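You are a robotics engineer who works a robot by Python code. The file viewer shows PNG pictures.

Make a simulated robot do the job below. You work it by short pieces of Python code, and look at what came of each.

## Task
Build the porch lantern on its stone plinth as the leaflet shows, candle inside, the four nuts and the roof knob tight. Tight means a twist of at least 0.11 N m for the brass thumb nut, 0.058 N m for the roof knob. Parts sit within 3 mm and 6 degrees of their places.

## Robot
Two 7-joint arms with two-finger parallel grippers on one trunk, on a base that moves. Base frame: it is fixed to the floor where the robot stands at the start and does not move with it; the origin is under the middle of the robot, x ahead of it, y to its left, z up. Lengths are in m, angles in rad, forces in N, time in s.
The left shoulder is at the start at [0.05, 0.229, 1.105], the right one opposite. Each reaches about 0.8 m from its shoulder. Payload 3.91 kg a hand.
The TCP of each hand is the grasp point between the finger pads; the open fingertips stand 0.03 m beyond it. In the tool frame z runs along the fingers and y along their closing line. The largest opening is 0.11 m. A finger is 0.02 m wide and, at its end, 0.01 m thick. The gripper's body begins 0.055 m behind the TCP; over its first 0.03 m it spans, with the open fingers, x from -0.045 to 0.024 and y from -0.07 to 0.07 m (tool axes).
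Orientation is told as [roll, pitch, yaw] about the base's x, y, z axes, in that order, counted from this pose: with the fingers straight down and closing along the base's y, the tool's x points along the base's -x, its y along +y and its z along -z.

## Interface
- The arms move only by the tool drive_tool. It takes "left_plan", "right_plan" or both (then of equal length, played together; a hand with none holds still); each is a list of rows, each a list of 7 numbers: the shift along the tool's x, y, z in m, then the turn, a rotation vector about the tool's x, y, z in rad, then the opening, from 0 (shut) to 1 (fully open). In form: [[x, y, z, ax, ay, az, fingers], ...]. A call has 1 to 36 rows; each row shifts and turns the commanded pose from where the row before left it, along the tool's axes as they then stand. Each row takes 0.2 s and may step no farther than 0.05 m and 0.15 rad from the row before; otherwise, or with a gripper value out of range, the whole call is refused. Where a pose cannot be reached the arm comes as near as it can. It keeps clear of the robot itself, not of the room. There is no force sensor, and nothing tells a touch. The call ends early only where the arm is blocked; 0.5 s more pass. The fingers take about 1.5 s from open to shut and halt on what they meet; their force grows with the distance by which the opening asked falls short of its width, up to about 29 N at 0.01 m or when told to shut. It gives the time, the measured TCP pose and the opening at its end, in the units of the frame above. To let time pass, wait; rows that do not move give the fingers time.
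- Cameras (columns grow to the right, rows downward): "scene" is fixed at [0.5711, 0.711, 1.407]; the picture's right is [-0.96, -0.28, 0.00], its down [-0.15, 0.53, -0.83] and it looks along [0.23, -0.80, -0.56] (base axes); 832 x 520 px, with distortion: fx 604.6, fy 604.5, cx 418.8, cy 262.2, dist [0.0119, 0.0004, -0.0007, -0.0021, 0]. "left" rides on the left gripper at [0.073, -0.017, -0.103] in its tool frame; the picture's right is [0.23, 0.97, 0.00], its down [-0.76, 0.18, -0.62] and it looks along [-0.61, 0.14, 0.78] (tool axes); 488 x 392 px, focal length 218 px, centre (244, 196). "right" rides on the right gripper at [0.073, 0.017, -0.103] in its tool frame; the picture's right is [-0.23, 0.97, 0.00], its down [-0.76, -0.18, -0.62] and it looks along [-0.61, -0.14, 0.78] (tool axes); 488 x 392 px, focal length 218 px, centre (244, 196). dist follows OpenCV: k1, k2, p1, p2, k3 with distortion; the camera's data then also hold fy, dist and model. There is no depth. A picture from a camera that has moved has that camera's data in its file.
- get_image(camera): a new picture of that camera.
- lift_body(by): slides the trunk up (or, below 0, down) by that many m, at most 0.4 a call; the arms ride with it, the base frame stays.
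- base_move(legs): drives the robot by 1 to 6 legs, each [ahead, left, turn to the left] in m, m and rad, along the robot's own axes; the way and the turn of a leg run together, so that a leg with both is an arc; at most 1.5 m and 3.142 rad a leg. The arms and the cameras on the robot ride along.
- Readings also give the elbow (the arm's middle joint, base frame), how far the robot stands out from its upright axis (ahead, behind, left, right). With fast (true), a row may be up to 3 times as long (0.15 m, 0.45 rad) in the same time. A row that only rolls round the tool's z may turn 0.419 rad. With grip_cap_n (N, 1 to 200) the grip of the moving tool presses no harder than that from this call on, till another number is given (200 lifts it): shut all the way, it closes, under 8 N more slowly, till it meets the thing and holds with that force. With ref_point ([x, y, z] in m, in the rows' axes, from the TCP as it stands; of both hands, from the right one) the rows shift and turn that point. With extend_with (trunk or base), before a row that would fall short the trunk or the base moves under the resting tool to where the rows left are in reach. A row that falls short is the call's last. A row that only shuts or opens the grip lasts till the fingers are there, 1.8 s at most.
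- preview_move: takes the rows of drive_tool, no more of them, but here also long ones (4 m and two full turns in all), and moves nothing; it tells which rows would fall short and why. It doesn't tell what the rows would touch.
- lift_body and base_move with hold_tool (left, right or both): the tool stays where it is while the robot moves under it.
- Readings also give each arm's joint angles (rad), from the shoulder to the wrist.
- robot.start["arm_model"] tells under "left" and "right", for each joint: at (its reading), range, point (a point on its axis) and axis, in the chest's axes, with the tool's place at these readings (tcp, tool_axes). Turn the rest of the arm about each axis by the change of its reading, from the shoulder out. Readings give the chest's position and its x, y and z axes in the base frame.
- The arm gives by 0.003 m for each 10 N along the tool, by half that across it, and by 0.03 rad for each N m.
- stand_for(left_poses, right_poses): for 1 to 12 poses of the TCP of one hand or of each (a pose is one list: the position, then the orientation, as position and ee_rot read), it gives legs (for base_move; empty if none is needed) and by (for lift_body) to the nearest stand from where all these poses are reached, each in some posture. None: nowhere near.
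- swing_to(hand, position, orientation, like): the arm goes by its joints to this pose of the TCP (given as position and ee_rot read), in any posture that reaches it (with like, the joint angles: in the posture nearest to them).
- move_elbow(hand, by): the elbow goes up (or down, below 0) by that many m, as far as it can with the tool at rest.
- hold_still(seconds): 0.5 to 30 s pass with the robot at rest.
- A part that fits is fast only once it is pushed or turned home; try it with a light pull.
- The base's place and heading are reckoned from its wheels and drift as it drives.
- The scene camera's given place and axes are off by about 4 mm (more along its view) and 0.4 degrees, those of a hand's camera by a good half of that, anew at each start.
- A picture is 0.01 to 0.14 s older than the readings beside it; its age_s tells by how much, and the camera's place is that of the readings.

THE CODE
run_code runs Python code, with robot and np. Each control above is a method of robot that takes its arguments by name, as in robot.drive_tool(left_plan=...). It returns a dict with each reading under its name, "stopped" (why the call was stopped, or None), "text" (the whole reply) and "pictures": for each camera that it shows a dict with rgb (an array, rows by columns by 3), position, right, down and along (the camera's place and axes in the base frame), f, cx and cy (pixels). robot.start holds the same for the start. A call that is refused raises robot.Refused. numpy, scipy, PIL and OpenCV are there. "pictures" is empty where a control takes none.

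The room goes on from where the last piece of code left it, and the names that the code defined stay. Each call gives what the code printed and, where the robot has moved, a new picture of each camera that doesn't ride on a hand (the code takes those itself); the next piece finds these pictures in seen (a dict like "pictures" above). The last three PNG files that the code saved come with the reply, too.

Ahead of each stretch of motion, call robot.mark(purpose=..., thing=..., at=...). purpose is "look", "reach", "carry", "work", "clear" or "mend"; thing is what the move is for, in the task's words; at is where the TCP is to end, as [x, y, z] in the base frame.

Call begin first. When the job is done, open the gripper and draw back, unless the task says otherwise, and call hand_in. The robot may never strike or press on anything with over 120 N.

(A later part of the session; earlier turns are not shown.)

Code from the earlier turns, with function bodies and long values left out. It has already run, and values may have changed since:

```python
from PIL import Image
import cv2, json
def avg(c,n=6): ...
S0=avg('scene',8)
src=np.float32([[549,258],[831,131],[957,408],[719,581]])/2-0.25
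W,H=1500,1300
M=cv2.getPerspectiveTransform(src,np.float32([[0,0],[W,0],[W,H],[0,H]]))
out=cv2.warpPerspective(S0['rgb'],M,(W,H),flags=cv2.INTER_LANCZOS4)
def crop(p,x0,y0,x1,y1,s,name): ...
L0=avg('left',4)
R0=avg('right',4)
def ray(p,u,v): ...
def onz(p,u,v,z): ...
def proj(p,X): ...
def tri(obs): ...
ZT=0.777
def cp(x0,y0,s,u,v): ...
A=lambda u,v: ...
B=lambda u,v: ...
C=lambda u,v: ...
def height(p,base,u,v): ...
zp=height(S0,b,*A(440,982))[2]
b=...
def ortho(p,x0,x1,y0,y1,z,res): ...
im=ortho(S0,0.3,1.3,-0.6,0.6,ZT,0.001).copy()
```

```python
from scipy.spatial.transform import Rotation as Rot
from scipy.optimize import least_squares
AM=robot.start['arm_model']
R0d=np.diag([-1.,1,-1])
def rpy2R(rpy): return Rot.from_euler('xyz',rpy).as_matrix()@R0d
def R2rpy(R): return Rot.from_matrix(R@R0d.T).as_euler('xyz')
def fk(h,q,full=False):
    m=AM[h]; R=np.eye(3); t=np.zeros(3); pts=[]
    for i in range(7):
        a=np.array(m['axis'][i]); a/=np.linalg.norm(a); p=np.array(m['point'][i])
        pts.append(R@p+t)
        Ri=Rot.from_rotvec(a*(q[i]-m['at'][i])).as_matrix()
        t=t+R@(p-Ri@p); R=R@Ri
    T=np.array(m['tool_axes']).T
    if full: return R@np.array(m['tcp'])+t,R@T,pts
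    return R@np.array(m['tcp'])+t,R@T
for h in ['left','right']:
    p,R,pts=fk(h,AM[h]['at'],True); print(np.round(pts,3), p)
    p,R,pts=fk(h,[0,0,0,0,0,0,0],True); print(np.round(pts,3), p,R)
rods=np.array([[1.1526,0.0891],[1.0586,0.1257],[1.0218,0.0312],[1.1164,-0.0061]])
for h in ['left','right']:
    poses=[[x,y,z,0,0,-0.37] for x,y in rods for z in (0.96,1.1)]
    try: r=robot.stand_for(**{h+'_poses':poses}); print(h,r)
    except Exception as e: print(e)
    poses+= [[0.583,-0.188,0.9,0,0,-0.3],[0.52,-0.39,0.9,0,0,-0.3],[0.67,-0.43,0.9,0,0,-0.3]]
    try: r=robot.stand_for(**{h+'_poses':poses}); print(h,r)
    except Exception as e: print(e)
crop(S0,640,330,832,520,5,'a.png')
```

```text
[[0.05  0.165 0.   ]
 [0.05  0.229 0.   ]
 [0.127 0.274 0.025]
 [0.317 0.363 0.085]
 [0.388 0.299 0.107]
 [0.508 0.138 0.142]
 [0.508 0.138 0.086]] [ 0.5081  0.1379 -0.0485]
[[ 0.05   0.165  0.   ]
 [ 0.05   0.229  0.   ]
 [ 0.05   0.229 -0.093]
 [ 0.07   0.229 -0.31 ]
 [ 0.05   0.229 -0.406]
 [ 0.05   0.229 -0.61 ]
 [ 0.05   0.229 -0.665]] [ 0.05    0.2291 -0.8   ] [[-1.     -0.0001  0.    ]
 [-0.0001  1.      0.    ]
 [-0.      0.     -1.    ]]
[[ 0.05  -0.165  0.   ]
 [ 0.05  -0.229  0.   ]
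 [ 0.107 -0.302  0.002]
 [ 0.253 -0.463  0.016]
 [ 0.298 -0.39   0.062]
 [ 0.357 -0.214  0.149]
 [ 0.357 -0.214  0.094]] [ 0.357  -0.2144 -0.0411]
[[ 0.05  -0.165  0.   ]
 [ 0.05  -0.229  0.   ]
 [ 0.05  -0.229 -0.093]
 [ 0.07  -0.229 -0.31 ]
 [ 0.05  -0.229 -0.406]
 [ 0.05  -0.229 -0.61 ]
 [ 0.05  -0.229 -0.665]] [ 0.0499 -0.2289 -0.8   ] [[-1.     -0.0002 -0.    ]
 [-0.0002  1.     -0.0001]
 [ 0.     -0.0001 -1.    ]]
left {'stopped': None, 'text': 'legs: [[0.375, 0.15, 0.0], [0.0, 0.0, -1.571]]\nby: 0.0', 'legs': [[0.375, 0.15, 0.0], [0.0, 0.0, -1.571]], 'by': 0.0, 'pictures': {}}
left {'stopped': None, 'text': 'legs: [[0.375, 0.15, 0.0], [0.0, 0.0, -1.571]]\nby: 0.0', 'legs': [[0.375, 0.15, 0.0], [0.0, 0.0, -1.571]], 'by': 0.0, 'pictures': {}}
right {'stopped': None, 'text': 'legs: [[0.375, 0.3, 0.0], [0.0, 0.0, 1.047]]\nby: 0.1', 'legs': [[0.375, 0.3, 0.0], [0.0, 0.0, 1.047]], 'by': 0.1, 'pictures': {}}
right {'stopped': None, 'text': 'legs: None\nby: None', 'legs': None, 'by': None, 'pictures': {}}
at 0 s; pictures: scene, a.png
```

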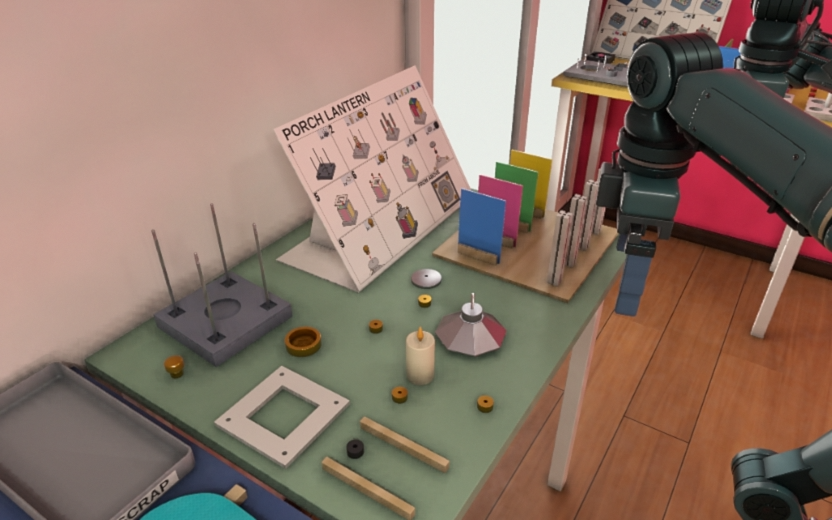

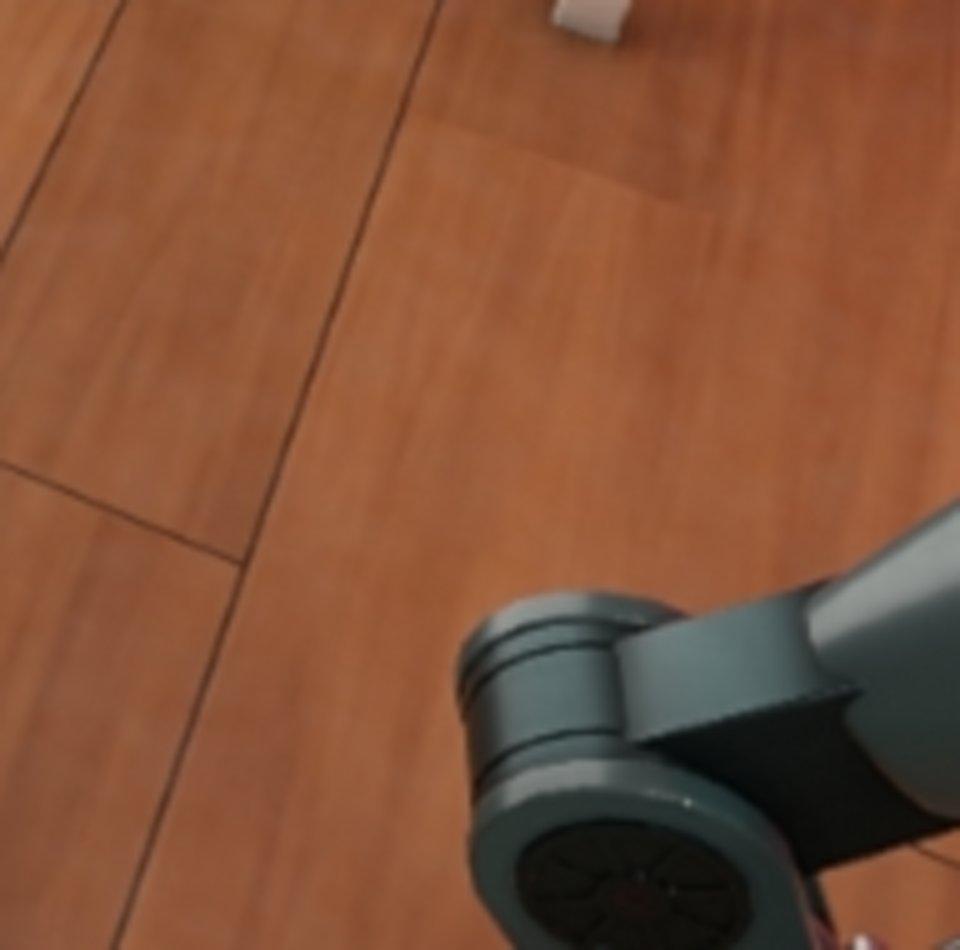

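```python
th=np.radians(-16.6); U=np.array([np.cos(th),np.sin(th),0]); V=np.array([-np.sin(th),np.cos(th),0])
def uv(X): X=np.array(X,float); return np.array([X[:2]@U[:2],X[:2]@V[:2]]+list(X[2:]))
def xy(u,v,z=0): return u*U+v*V+np.array([0,0,z])
for q in [(675,237),(760,254),(830,268)]: print('skirting',uv(onz(S0,*q,0)))
for q in [(558,490),(759,337)]: print('leg',uv(onz(S0,*q,0)))
for q in [(60,175),(150,182),(10,172)]: print('skirtR',uv(onz(R0,*q,0)))
for q in [(219,87),(362,97),(383,99),(60,158)]: print('legR',uv(onz(R0,*q,0)))
for q in [(268,99),(285,109),(123,8),(405,188),(435,178)]: print('legL',uv(onz(L0,*q,0)))
def onv(p,a,b,v):
    o,d=ray(p,a,b); t=(v-o@V)/(d@V); return o+t*d
def onu(p,a,b,u):
    o,d=ray(p,a,b); t=(u-o@U)/(d@U); return o+t*d
for v in (-1.6,-1.7,-1.8):
    print(v,[uv(onv(S0,*q,v)) for q in [(403,10),(406,60),(420,30),(434,30)]])
print('table corners',uv(onz(S0,86,360,ZT)),uv(onz(R0,164,151,ZT)),uv(onz(S0,305,222,ZT)))
print('leaflet bottom',uv(onz(S0,359,291,ZT)),uv(onz(S0,276,260,ZT)))
vl=uv(onz(S0,359,291,ZT))[1]
print('leaflet top',uv(onv(S0,274.3,128.8,vl)))
crop(S0,330,0,630,200,5,'a.png')
crop(S0,0,250,250,520,5,'b.png')
```

```text
skirting [ 0.6259 -1.7078  0.    ]
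skirting [ 0.2877 -1.7594  0.    ]
skirting [ 0.0311 -1.7983  0.    ]
leg [ 0.5732 -0.2022  0.    ]
leg [ 0.2123 -1.1709  0.    ]
skirtR [ 1.1596 -1.2295  0.    ]
skirtR [ 1.1798 -0.6693  0.    ]
skirtR [ 1.1556 -1.5335  0.    ]
legR [ 0.5853 -0.2147  0.    ]
legR [0.588  0.5018 0.    ]
legR [0.5908 0.6114 0.    ]
legR [ 1.0346 -1.1731  0.    ]
legL [0.5859 0.4938 0.    ]
legL [0.5829 0.5969 0.    ]
legL [ 0.5875 -0.2057  0.    ]
legL [0.599  1.5871 0.    ]
legL [0.4533 1.6821 0.    ]
-1.6 [array([ 1.9987, -1.6   ,  0.82  ]), array([ 1.9858, -1.6   ,  0.5974]), array([ 1.9063, -1.6   ,  0.7441]), array([ 1.8312, -1.6   ,  0.7535])]
-1.7 [array([ 2.0664, -1.7   ,  0.796 ]), array([ 2.053 , -1.7   ,  0.5643]), array([ 1.9702, -1.7   ,  0.717 ]), array([ 1.892 , -1.7   ,  0.7268])]
-1.8 [array([ 2.1341, -1.8   ,  0.772 ]), array([ 2.1201, -1.8   ,  0.5311]), array([ 2.0341, -1.8   ,  0.6899]), array([ 1.9529, -1.8   ,  0.7   ])]
table corners [1.1289 0.5451 0.777 ] [ 0.5368 -0.2522  0.777 ] [1.1314 0.0552 0.777 ]
leaflet bottom [0.891  0.1862 0.777 ] [1.0815 0.1924 0.777 ]
leaflet top [1.0437 0.1862 1.0413]
at 0 s; pictures: a.png, b.png
```

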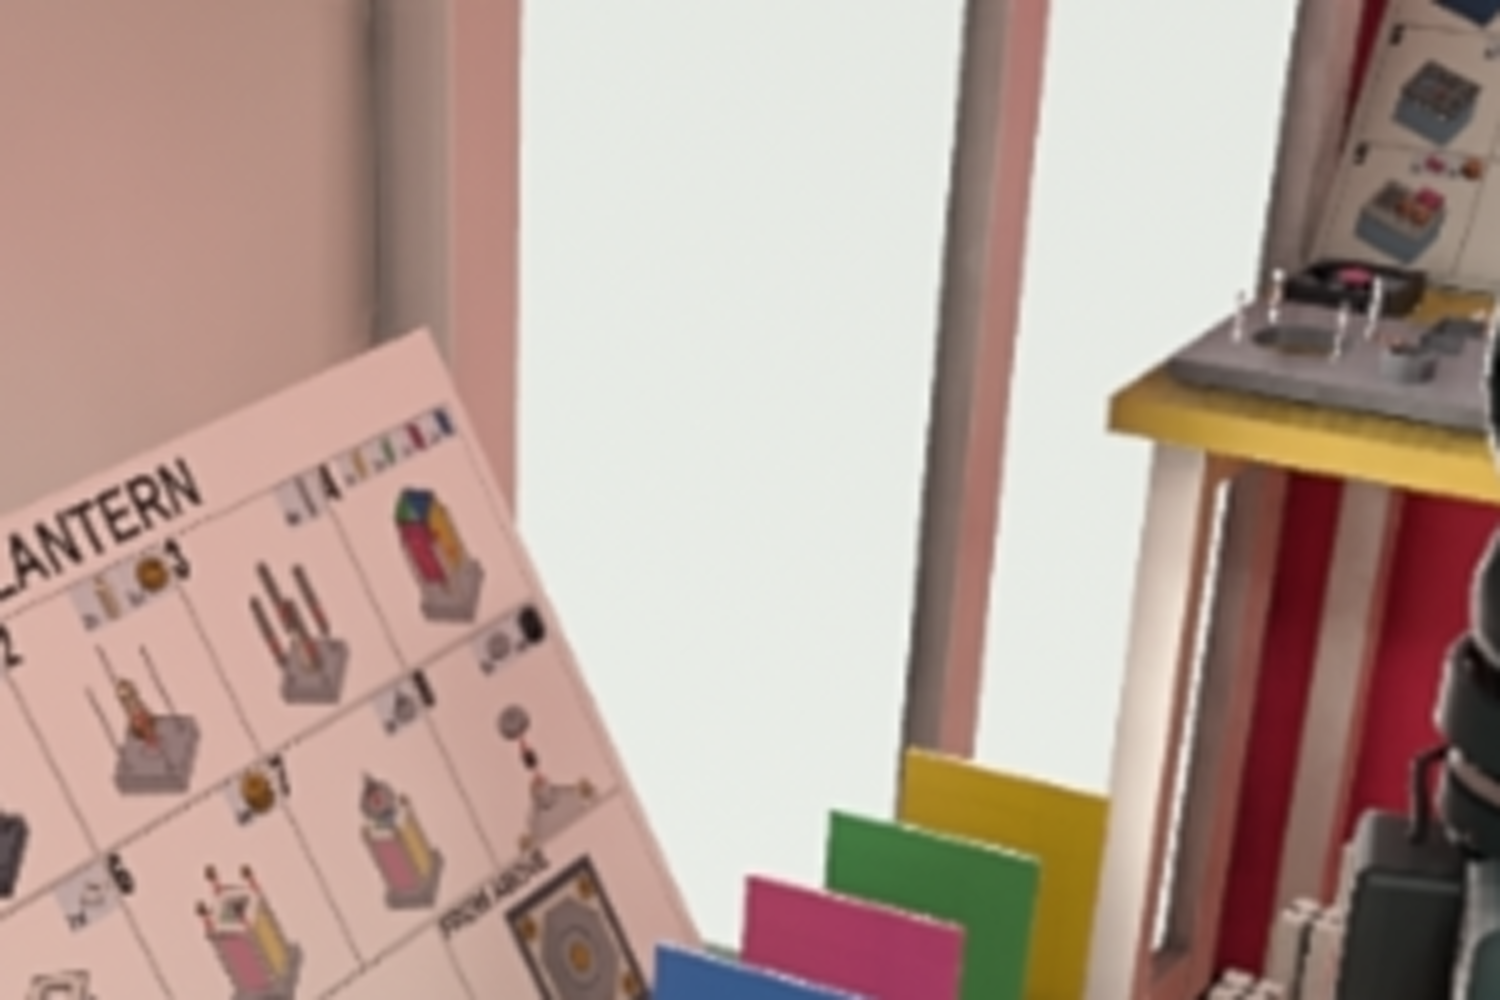

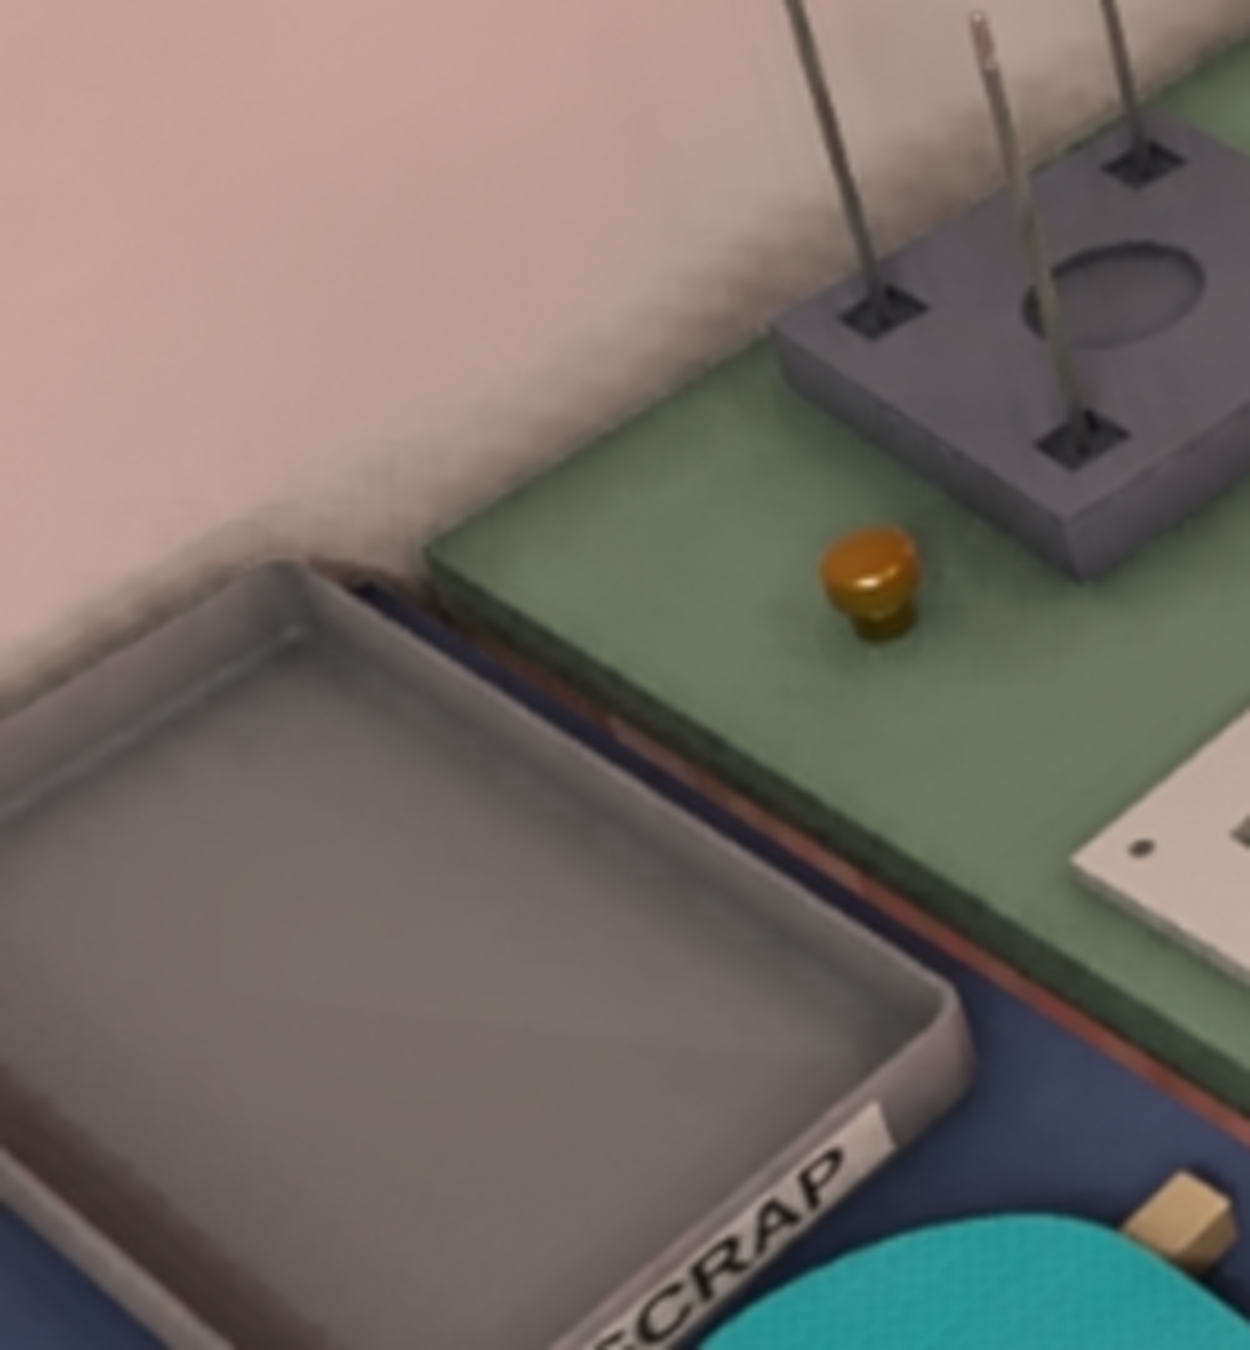

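```python
def show(p,x0,y0,x1,y1,s,name,pts=(),lines=(),gain=1.0,gamma=1.0):
    x0,y0,x1,y1=[int(round(k)) for k in (x0,y0,x1,y1)]
    a=p['rgb'].astype(np.float32)
    a=cv2.copyMakeBorder(a,200,200,200,200,cv2.BORDER_CONSTANT)[y0+200:y1+200,x0+200:x1+200]
    a=cv2.resize(a,None,fx=s,fy=s,interpolation=cv2.INTER_CUBIC)
    a=np.clip(255*(np.clip(a*gain,0,255)/255)**gamma,0,255).astype(np.uint8).copy()
    f=lambda X:(np.atleast_2d(proj(p,X))-[x0,y0]+0.5)*s-0.5
    for X in pts:
        for q in f(X): cv2.circle(a,(int(q[0]*16),int(q[1]*16)),32,(0,255,0),-1,cv2.LINE_AA,4)
    cols=[(0,255,0),(0,255,255),(255,255,0),(255,0,255)]
    for i,X in enumerate(lines):
        c=cols[0]
        if isinstance(X,tuple): X,c=X; c=cols[c]
        cv2.polylines(a,[(f(X)*16).astype(np.int32)],False,c,1,cv2.LINE_AA,4)
    if name: Image.fromarray(a).save(name)
    return a
tcp=np.array([0.508,0.138,1.0567])
ls=[]
for z in np.arange(-0.03,0.2,0.02):
    ls.append(np.array([tcp+[-0.08,0,z],tcp+[0.1,0,z]]))
for x in np.arange(-0.08,0.101,0.02):
    ls.append((np.array([tcp+[x,0,-0.03],tcp+[x,0,0.19]]),1))
show(S0,570,20,740,330,4,'a.png',lines=ls,gamma=0.6)
show(S0,570,20,740,330,4,'b.png',gamma=0.6)
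ls=[(np.array([xy(u,v,0) for v in np.linspace(-1.8,-0.3,10)]),i) for i,u in enumerate((1.12,1.16,1.2))]
show(R0,0,140,180,210,8,'c.png',lines=ls,gamma=0.6)
```

```text
at 0 s; pictures: a.png, b.png, c.png
```

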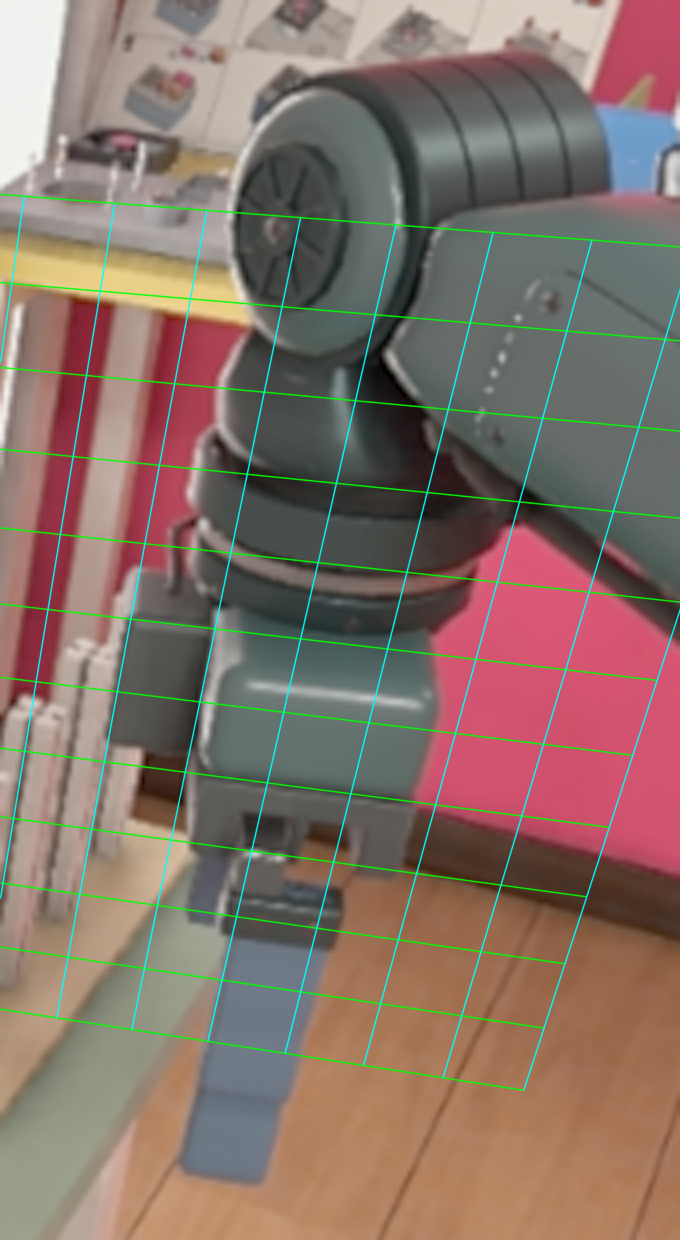

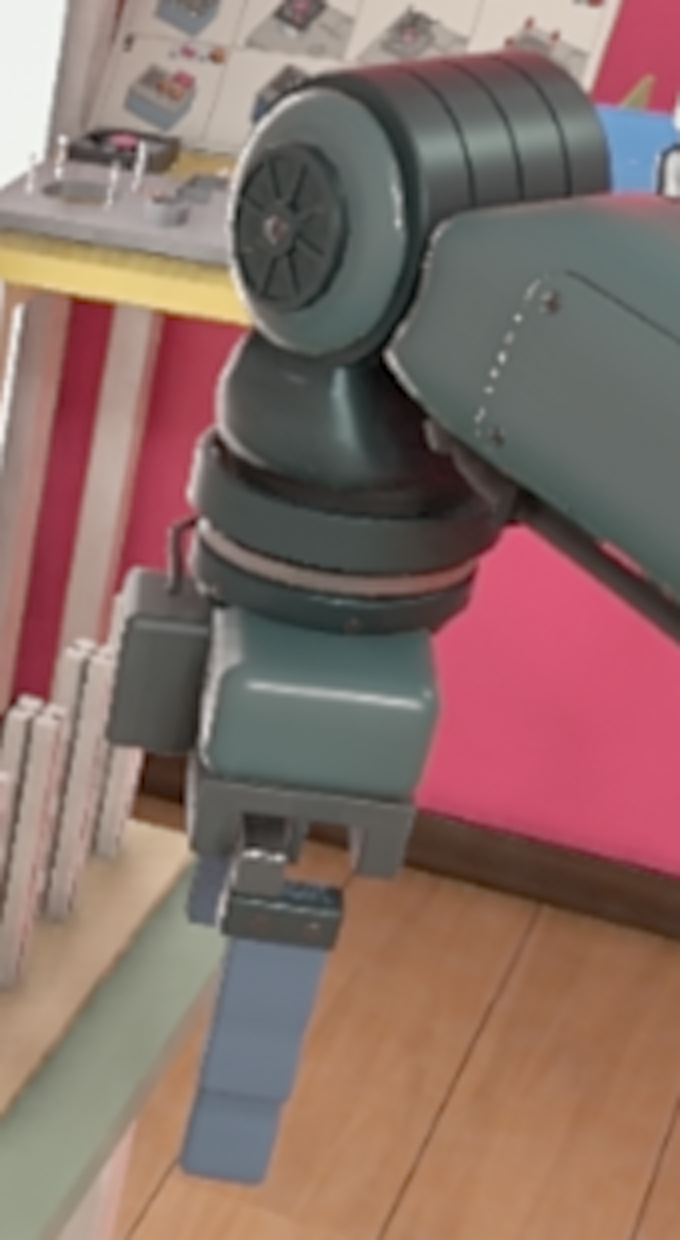

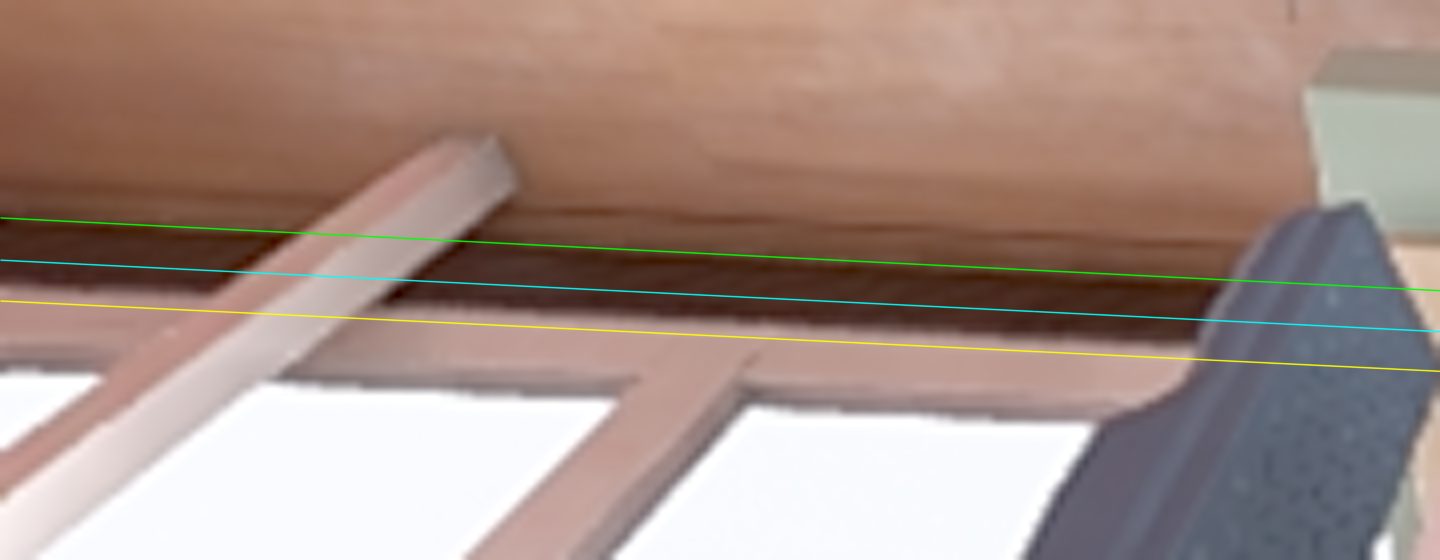

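```python
LO=np.array(AM['left']['range'])[:,0]; HI=np.array(AM['left']['range'])[:,1]
def Rz(a): return Rot.from_rotvec([0,0,a]).as_matrix()
def Rdown(yaw): return Rz(yaw)@R0d
# analytic-ish IK scan over elbow swivel (numerical)
def ik(p,R,q0,h='left',w=0.02,qref=None):
    qref=q0 if qref is None else qref
    def f(q):
        a,b=fk(h,q); return np.r_[(a-p)*10,Rot.from_matrix(b@R.T).as_rotvec()*2,w*0.1*(q-qref)]
    s=least_squares(f,np.clip(q0,LO+.03,HI-.03),bounds=(LO+.02,HI-.02),max_nfev=60)
    a,b=fk(h,s.x); return s.x,np.linalg.norm(a-p),np.linalg.norm(Rot.from_matrix(b@R.T).as_rotvec())
T=dict(cup=(0.877,0.345,0.812),rec=(1.024,0.369,0.835),rechi=(1.024,0.369,1.0),candle=(0.69,0.303,0.85),post1=(0.612,-0.013,0.91),post4=(0.612,-0.226,0.91),pane4=(0.765,-0.226,0.91),pane4hi=(0.765,-0.226,1.0),
 rodhi=(1.035,0.415,1.09),rodlo=(1.035,0.415,0.93),frame=(0.807,0.464,0.81),nut1=(0.582,0.306,0.81),nut2=(0.69,0.356,.81),roof=(0.672,0.18,0.85),knob=(0.992,0.492,.82),spacer=(0.686,0.461,.81))
def test(ub,vb,phi,zc,names=None):
    for n,t in T.items():
        if names and n not in names: continue
        p=Rz(-phi)@(np.array(t)-[ub,vb,zc]); out=[]
        for yaw in (90,180):
            q,e,er=ik(p,Rdown(np.radians(yaw)-phi),np.array([1.2,1.0,-1.2,1.4,-1.2,1.5,0.]))
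            el=fk('left',q,True)[2][3]
            out.append(f'{yaw}: e{e*1000:.0f}/{er:.2f} q{np.round(q,1)} el{np.round(Rz(phi)@el+[ub,vb,zc],2)}')
        print(n,np.round(p,2),*out)
test(0.31,0.15,np.radians(-60),1.2)
print()
test(0.31,0.15,np.radians(-60),1.28,['candle','nut1','nut2','roof'])
# gripper rail width from the hand picture
def tool_cam(p,tcp,R):
    return dict(p,position=R.T@(np.array(p['position'])-tcp),right=R.T@p['right'],down=R.T@p['down'],along=R.T@p['along'])
Lt=dict(L0,position=np.array([0.073,-0.017,-0.103]),right=R0d@L0['right'],down=R0d@L0['down'],along=R0d@L0['along'])
for q in [(67.5,202),(402.5,254),(13,256),(441,311),(22,268),(435,316)]:
    o,d=ray(Lt,*q); print(o+d*(0.024-o[0])/d[0])
```

```text
cup [ 0.11  0.59 -0.39] 90: e0/0.00 q[ 0.9  2.  -1.9  1.8 -1.5  0.6 -0.8] el[0.75 0.44 1.26] 180: e0/0.00 q[ 0.8  1.9 -1.9  1.8 -1.4  0.5  0.7] el[0.75 0.43 1.26]
rec [ 0.17  0.73 -0.36] 90: e0/0.00 q[ 1.   1.7 -1.9  1.1 -1.   0.9 -1.4] el[0.79 0.4  1.21] 180: e0/0.00 q[ 0.9  1.7 -1.8  1.1 -1.   0.9  0.2] el[0.79 0.39 1.21]
rechi [ 0.17  0.73 -0.2 ] 90: e0/0.00 q[ 1.2  2.  -1.5  1.3 -1.4  1.4 -1.2] el[0.74 0.45 1.24] 180: e0/0.00 q[ 1.1  2.  -1.4  1.3 -1.3  1.4  0.3] el[0.74 0.45 1.25]
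candle [ 0.06  0.41 -0.35] 90: e0/0.00 q[ 1.   2.2 -2.2  2.5 -2.4  0.7  0. ] el[0.68 0.48 1.28] 180: e0/0.00 q[ 1.1  2.2 -2.2  2.5 -2.4  0.7  1.6] el[0.67 0.49 1.28]
post1 [ 0.29  0.18 -0.29] 90: e0/0.00 q[ 1.   1.  -1.4  2.4 -2.   1.6  0.9] el[0.83 0.2  1.1 ] 180: e0/0.00 q[ 0.9  0.9 -1.2  2.4 -2.   1.7  2.4] el[0.82 0.21 1.08]
post4 [ 0.48  0.07 -0.29] 90: e0/0.00 q[ 1.3  0.4 -1.5  1.5 -1.8  1.5  0.6] el[0.77 0.03 1.12] 180: e0/0.00 q[ 1.2  0.4 -1.4  1.5 -1.9  1.6  2.1] el[0.76 0.04 1.09]
pane4 [ 0.55  0.21 -0.29] 90: e0/0.00 q[ 1.3  0.6 -1.5  1.3 -1.8  1.5  0.2] el[0.8  0.07 1.14] 180: e0/0.00 q[ 1.3  0.6 -1.4  1.3 -1.8  1.5  1.7] el[0.79 0.07 1.12]
pane4hi [ 0.55  0.21 -0.2 ] 90: e0/0.00 q[ 1.5  0.6 -1.4  1.3 -1.7  1.6  0.2] el[0.8  0.07 1.17] 180: e0/0.00 q[ 1.5  0.6 -1.4  1.3 -1.7  1.6  1.8] el[0.8  0.07 1.17]
rodhi [ 0.13  0.76 -0.11] 90: e0/0.00 q[ 1.2  2.  -1.2  1.1 -1.5  1.7 -1.4] el[0.74 0.45 1.25] 180: e0/0.00 q[ 1.1  2.  -1.2  1.1 -1.4  1.7  0.2] el[0.74 0.45 1.25]
rodlo [ 0.13  0.76 -0.27] 90: e0/0.00 q[ 1.2  1.9 -1.7  1.1 -1.2  1.2 -1.4] el[0.75 0.44 1.23] 180: e0/0.00 q[ 1.1  1.9 -1.7  1.1 -1.1  1.2  0.1] el[0.76 0.43 1.23]
frame [-0.02  0.59 -0.39] 90: e0/0.00 q[ 1.   2.2 -2.3  1.8 -1.2  0.4 -1.3] el[0.7  0.47 1.28] 180: e0/0.00 q[ 0.8  2.1 -2.2  1.8 -1.   0.3  0.1] el[0.72 0.46 1.29]
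nut1 [ 0.    0.31 -0.39] 90: e20/0.14 q[ 1.   1.9 -2.5  2.5 -2.8  0.7  0.5] el[0.74 0.45 1.24] 180: e20/0.14 q[ 1.   1.9 -2.5  2.5 -2.8  0.7  2.1] el[0.74 0.45 1.24]
nut2 [ 0.01  0.43 -0.39] 90: e0/0.00 q[ 1.   2.2 -2.4  2.3 -2.6  0.5  0.1] el[0.69 0.48 1.28] 180: e0/0.00 q[ 1.   2.2 -2.4  2.3 -2.6  0.5  1.7] el[0.69 0.48 1.27]
roof [ 0.16  0.33 -0.35] 90: e12/0.04 q[ 0.1  1.7 -1.1  2.5 -2.3  0.9  0.6] el[0.8  0.37 1.23] 180: e12/0.04 q[ 0.1  1.7 -1.1  2.5 -2.3  0.9  2.1] el[0.8  0.37 1.23]
knob [ 0.04  0.76 -0.38] 90: e0/0.00 q[ 1.1  1.7 -2.3  0.9 -0.4  0.8 -1.9] el[0.78 0.41 1.21] 180: e0/0.00 q[ 0.9  1.7 -2.3  0.9 -0.3  0.8 -0.4] el[0.78 0.4  1.21]
spacer [-0.08  0.48 -0.39] 90: e0/0.00 q[ 1.   2.3 -2.5  2.1 -2.1  0.2 -0.5] el[0.65 0.49 1.3 ] 180: e0/0.00 q[ 0.4  2.  -2.3  2.1 -1.2 -0.3  0.3] el[0.76 0.42 1.29]

candle [ 0.06  0.41 -0.43] 90: e0/0.00 q[ 1.1  1.9 -2.5  2.3 -2.8  0.6  0.5] el[0.75 0.44 1.3 ] 180: e0/0.00 q[ 1.2  1.9 -2.5  2.3 -2.7  0.6  2. ] el[0.75 0.45 1.3 ]
nut1 [ 0.    0.31 -0.47] 90: e14/0.14 q[-1.1  1.1 -0.3  2.2 -2.8  0.9  0.4] el[0.72 0.46 1.21] 180: e14/0.14 q[-1.1  1.1 -0.3  2.2 -2.8  0.9  2. ] el[0.72 0.46 1.21]
nut2 [ 0.01  0.43 -0.47] 90: e10/0.07 q[ 1.   1.8 -2.5  2.1 -2.8  0.4  0.6] el[0.77 0.42 1.29] 180: e10/0.07 q[ 1.   1.8 -2.5  2.1 -2.8  0.4  2.2] el[0.77 0.42 1.29]
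roof [ 0.16  0.33 -0.43] 90: e0/0.00 q[ 0.5  1.5 -1.7  2.3 -2.6  0.9  0.7] el[0.81 0.36 1.24] 180: e0/0.00 q[ 0.5  1.5 -1.6  2.3 -2.6  0.9  2.3] el[0.81 0.36 1.24]
[ 0.024  -0.0556 -0.0569]
[ 0.024   0.0513 -0.0561]
[ 0.024  -0.0558 -0.0747]
[ 0.024   0.0511 -0.0753]
[ 0.024  -0.0524 -0.0771]
[ 0.024   0.0478 -0.0769]
at 0 s; pictures: none, as the robot has not moved
```

```python
phi=np.radians(-55); hd=th+phi; d=xy(0.31,0.17)
leg=Rz(-hd/2)@d/np.sinc(hd/2/np.pi); print(leg,hd)
endp=d+Rz(hd)@np.array([0.508,0.138,1.0567+0.125])
robot.mark(purpose='reach',thing='candle cup',at=[float(k) for k in endp])
r=robot.lift_body(by=0.125); print(r['text'])
L1=avg('left',2); R1=avg('right',2); st1=r
r=robot.base_move(legs=[[float(leg[0]),float(leg[1]),float(hd)]]); print(r['text'])
st2=r
L2=avg('left',3); R2=avg('right',3)
show(L2,0,0,488,260,3,'a.png'); show(R2,0,0,488,260,3,'b.png')
```

```text
[0.253  0.2804 0.    ] -1.24965574442794
clock: 2.1
left_position: [0.5081, 0.1382, 1.1812]
left_ee_rot: [0.0, 0.0, 0.002]
left_grip_width: 0.1099
left_joint angles: [1.874, 0.513, -1.585, 1.428, -1.325, 1.74, -2.208]
left_elbow: [0.3157, 0.3649, 1.3157]
right_position: [0.358, -0.2146, 1.1878]
right_ee_rot: [-0.002, 0.001, -0.001]
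right_grip_width: 0.1099
right_joint angles: [1.595, 0.913, -1.07, 2.091, -1.279, 2.009, -1.895]
right_elbow: [0.2538, -0.465, 1.2466]
trunk travel left (down, up): [-0.45, 0.053]
robot x, y, heading: [0.0004, -0.0044, -0.002]
stands out: [0.556, 0.295, 0.426, 0.532]
chest position: [0.0003, 0.001, 1.232]
chest axes: [[1.0, 0.0, -0.0002], [0.0, 1.0, 0.0], [0.0002, 0.0, 1.0]]
frame diff 11.23502669510427
frame diff 2.30841906434705
clock: 9.7
left_position: [0.6454, -0.3199, 1.1807]
left_ee_rot: [-0.001, -0.002, -1.149]
left_grip_width: 0.1099
left_joint angles: [1.876, 0.511, -1.585, 1.426, -1.325, 1.742, -2.208]
left_elbow: [0.7751, -0.054, 1.3153]
right_position: [0.2628, -0.3262, 1.1884]
right_ee_rot: [-0.001, 0.001, -1.151]
right_grip_width: 0.1099
right_joint angles: [1.597, 0.913, -1.07, 2.089, -1.278, 2.011, -1.895]
right_elbow: [-0.0053, -0.3329, 1.2466]
trunk travel left (down, up): [-0.451, 0.052]
robot x, y, heading: [0.3128, 0.0875, -1.15]
stands out: [0.556, 0.295, 0.426, 0.532]
chest position: [0.3128, 0.0879, 1.2314]
chest axes: [[0.4084, -0.9128, 0.0], [0.9128, 0.4084, 0.0], [0.0, 0.0, 1.0]]
stopped in leg 1: the robot was blocked (the scanner: something stands in the base's way); the commanded pose is now the measured one
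frame diff 4.2782982045277125
frame diff 7.012471074495372
at 10 s; pictures: scene, a.png, b.png
```

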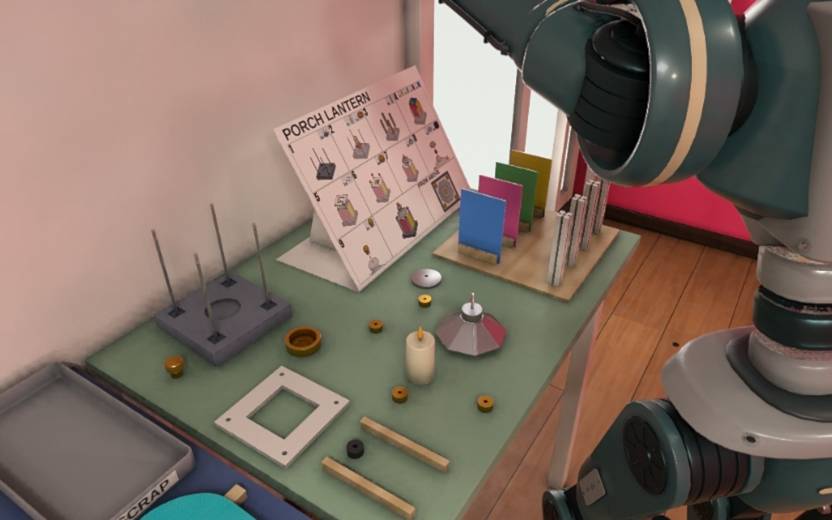

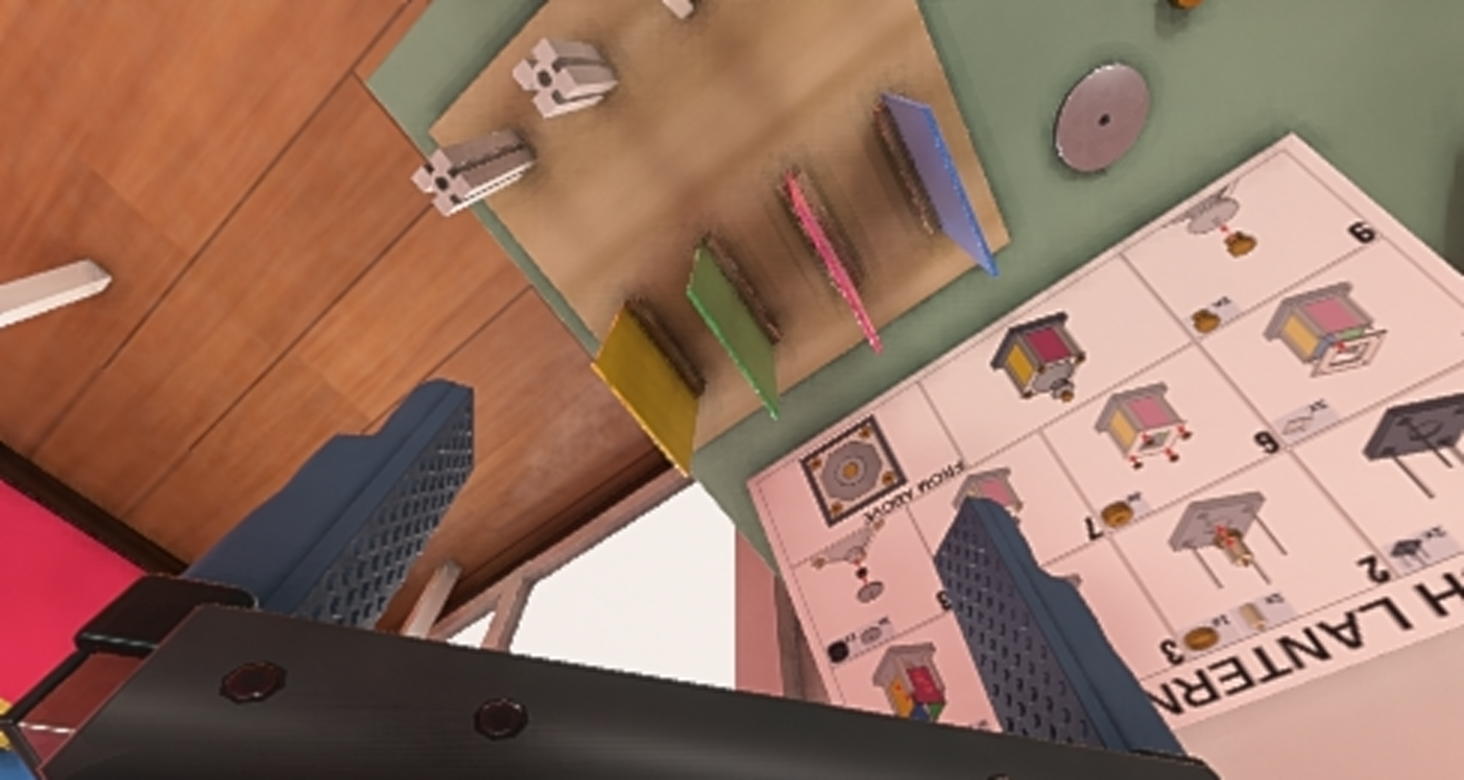

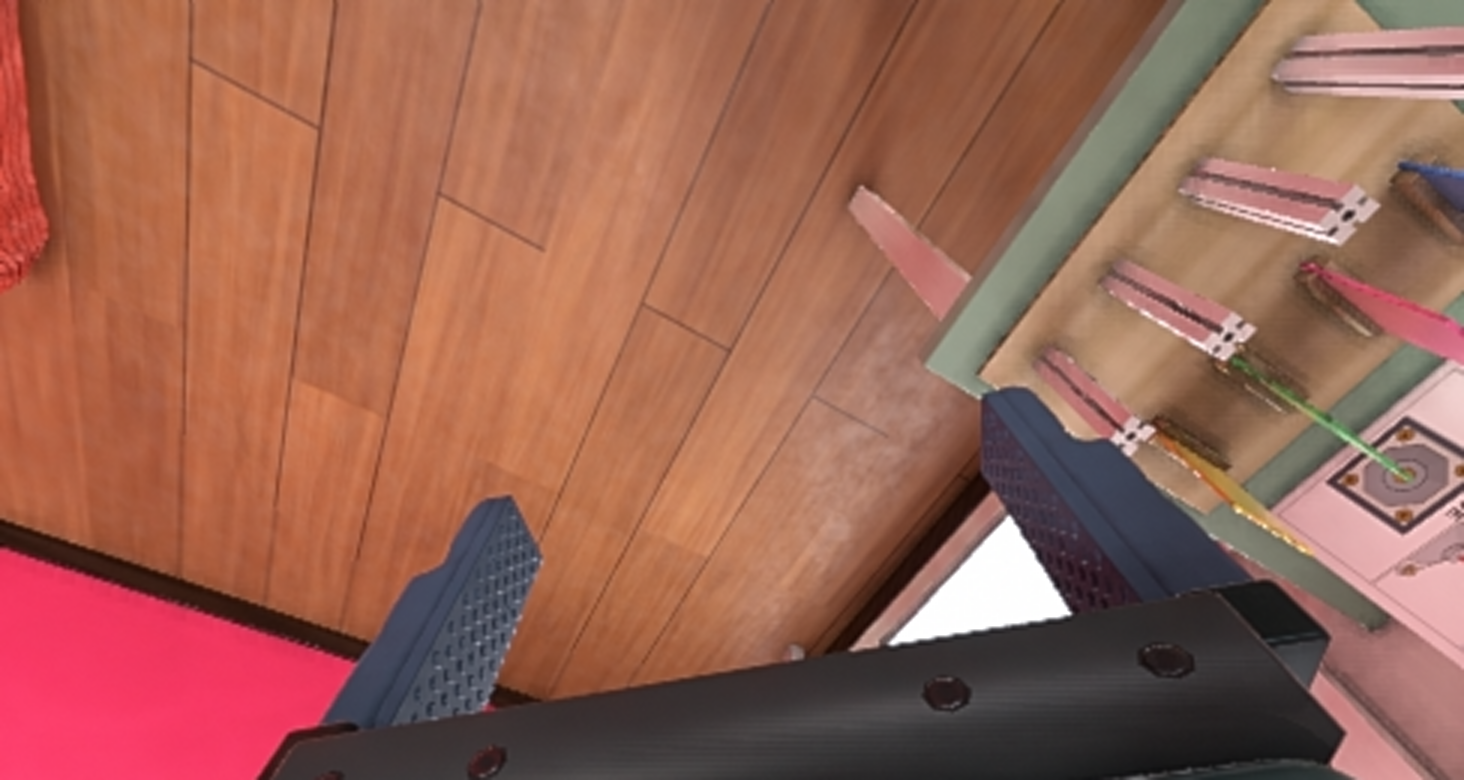

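```python
print(test(0.275,0.173,np.radians(-49.3),1.231))
def P_(u,v,z,yaw): 
    a=(np.radians(yaw)+th+np.pi)%(2*np.pi)-np.pi
    return [float(k) for k in xy(u,v,z)]+[0,0,float(a)]
sets={'plinth':[P_(1.024,0.369,0.835,85),P_(1.024,0.369,1.0,85),P_(1.035,0.415,1.09,85),P_(1.035,0.415,0.93,85),P_(0.992,0.492,0.82,85)],
'rack':[P_(0.765,-0.226,0.91,180),P_(0.765,-0.226,1.0,180),P_(0.612,-0.226,0.91,180),P_(0.612,-0.013,0.91,180)],
'near':[P_(0.69,0.303,0.85,90),P_(0.69,0.356,0.81,90),P_(0.672,0.18,0.85,90),P_(0.686,0.461,0.81,90)],'nut1':[P_(0.582,0.306,0.81,90)]}
for k,v in sets.items(): print(k,robot.stand_for(left_poses=v)['text'])
print(robot.stand_for(left_poses=sets['plinth']+sets['rack'])['text'])
fr=[robot.get_image(camera='left')['pictures']['left'] for i in range(4)]
for f in fr: print(f['rgb'].mean((0,1)),f['position'],f['age_s'],np.abs(f['rgb'].astype(float)-fr[0]['rgb']).mean())
r=robot.get_image(camera='scene'); print(r['text']); print(r.keys())
```

```text
cup [ 0.26  0.57 -0.42] 90: e0/0.00 q[ 0.8  1.6 -1.6  1.6 -1.5  0.7 -0.8] el[0.72 0.48 1.22] 180: e0/0.00 q[ 0.8  1.6 -1.6  1.6 -1.5  0.7  0.8] el[0.72 0.48 1.22]
rec [ 0.34  0.7  -0.4 ] 90: e0/0.00 q[ 0.8  1.3 -1.3  0.7 -1.3  1.1 -1.4] el[0.76 0.41 1.16] 180: e0/0.00 q[ 0.8  1.3 -1.4  0.7 -1.3  1.1  0.2] el[0.76 0.41 1.16]
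rechi [ 0.34  0.7  -0.23] 90: e0/0.00 q[ 1.2  1.5 -1.3  1.  -1.5  1.5 -1.2] el[0.74 0.46 1.22] 180: e0/0.00 q[ 1.2  1.5 -1.3  1.  -1.5  1.5  0.4] el[0.74 0.46 1.22]
candle [ 0.17  0.4  -0.38] 90: e0/0.00 q[ 0.8  1.8 -1.8  2.3 -2.2  0.8  0.1] el[0.69 0.51 1.26] 180: e0/0.00 q[ 1.   1.8 -1.9  2.3 -2.2  0.8  1.6] el[0.69 0.52 1.25]
post1 [ 0.36  0.13 -0.32] 90: e0/0.00 q[ 1.1  0.7 -1.5  2.1 -2.   1.5  0.6] el[0.77 0.24 1.12] 180: e0/0.00 q[ 1.   0.7 -1.3  2.1 -2.1  1.6  2.1] el[0.76 0.25 1.09]
post4 [ 0.52 -0.   -0.32] 90: e0/0.00 q[ 1.3  0.1 -1.6  1.1 -1.8  1.4  0.3] el[0.68 0.06 1.15] 180: e0/0.00 q[ 1.3  0.1 -1.5  1.1 -1.9  1.5  1.9] el[0.68 0.06 1.14]
pane4 [ 0.62  0.11 -0.32] 90: e0/0.00 q[ 1.3  0.1 -1.6  0.5 -1.7  1.4 -0.2] el[0.68 0.06 1.16] 180: e0/0.00 q[ 1.3  0.1 -1.6  0.5 -1.7  1.4  1.3] el[0.68 0.06 1.16]
pane4hi [ 0.62  0.11 -0.23] 90: e0/0.00 q[ 1.5  0.1 -1.5  0.7 -1.6  1.5 -0.1] el[0.7  0.07 1.21] 180: e0/0.00 q[ 1.5  0.1 -1.5  0.7 -1.7  1.5  1.4] el[0.7  0.07 1.2 ]
rodhi [ 0.31  0.73 -0.14] 90: e0/0.00 q[ 1.4  1.5 -1.1  0.9 -1.7  1.7 -1.4] el[0.74 0.45 1.23] 180: e0/0.00 q[ 1.4  1.5 -1.1  0.9 -1.7  1.7  0.2] el[0.74 0.45 1.23]
rodlo [ 0.31  0.73 -0.3 ] 90: e0/0.00 q[ 1.   1.4 -1.3  0.8 -1.4  1.3 -1.4] el[0.75 0.44 1.2 ] 180: e0/0.00 q[ 1.   1.4 -1.4  0.8 -1.4  1.3  0.2] el[0.75 0.44 1.2 ]
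frame [ 0.13  0.59 -0.42] 90: e0/0.00 q[ 0.9  1.8 -2.   1.7 -1.4  0.5 -1. ] el[0.68 0.52 1.26] 180: e0/0.00 q[ 0.8  1.8 -1.9  1.7 -1.4  0.4  0.6] el[0.68 0.52 1.27]
nut1 [ 0.1   0.32 -0.42] 90: e0/0.00 q[-0.9  1.5 -0.4  2.4 -2.8  0.9  0.6] el[0.71 0.5  1.2 ] 180: e0/0.00 q[-0.9  1.5 -0.4  2.4 -2.8  0.9  2.2] el[0.71 0.5  1.2 ]
nut2 [ 0.13  0.43 -0.42] 90: e0/0.00 q[ 0.8  1.8 -2.   2.2 -2.4  0.6  0.1] el[0.69 0.51 1.26] 180: e0/0.00 q[ 0.9  1.8 -2.1  2.2 -2.3  0.6  1.6] el[0.68 0.52 1.25]
roof [ 0.25  0.31 -0.38] 90: e0/0.00 q[ 0.8  1.4 -1.5  2.3 -2.2  1.1  0.3] el[0.75 0.44 1.18] 180: e0/0.00 q[ 0.7  1.4 -1.4  2.3 -2.2  1.2  1.9] el[0.74 0.44 1.17]
knob [ 0.23  0.75 -0.41] 90: e0/0.00 q[ 0.5  1.4 -1.3  0.6 -1.   1.  -1.7] el[0.74 0.45 1.16] 180: e0/0.00 q[ 0.6  1.4 -1.4  0.6 -0.9  1.  -0.1] el[0.74 0.45 1.16]
spacer [ 0.05  0.5  -0.42] 90: e0/0.00 q[ 0.9  2.  -2.2  2.  -2.2  0.3 -0.3] el[0.65 0.54 1.29] 180: e0/0.00 q[ 1.   2.  -2.3  2.  -2.2  0.4  1.2] el[0.64 0.55 1.28]
None
plinth legs: [[0.0, 0.075, 0.0], [0.0, 0.0, -0.524]]
by: -0.1
rack legs: [[0.0, 0.0, -0.524]]
by: 0.0
near legs: []
by: 0.0
nut1 legs: []
by: 0.0
legs: [[0.0, 0.075, 0.0], [0.0, 0.0, -0.524]]
by: -0.1
[111.1005  88.33    76.868 ] [ 0.6012 -0.262   1.2842] 0.023 0.0
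[128.0803 102.2232  89.2142] [ 0.6012 -0.262   1.2842] 0.023 14.406410310025649
[122.4982  97.6528  85.1509] [ 0.6012 -0.262   1.2842] 0.023 9.667849824355972
[123.3458  98.3433  85.7665] [ 0.6012 -0.262   1.2842] 0.023 10.385742514218803
taken
dict_keys(['stopped', 'text', 'taken', 'pictures'])
at 10 s; pictures: scene
```

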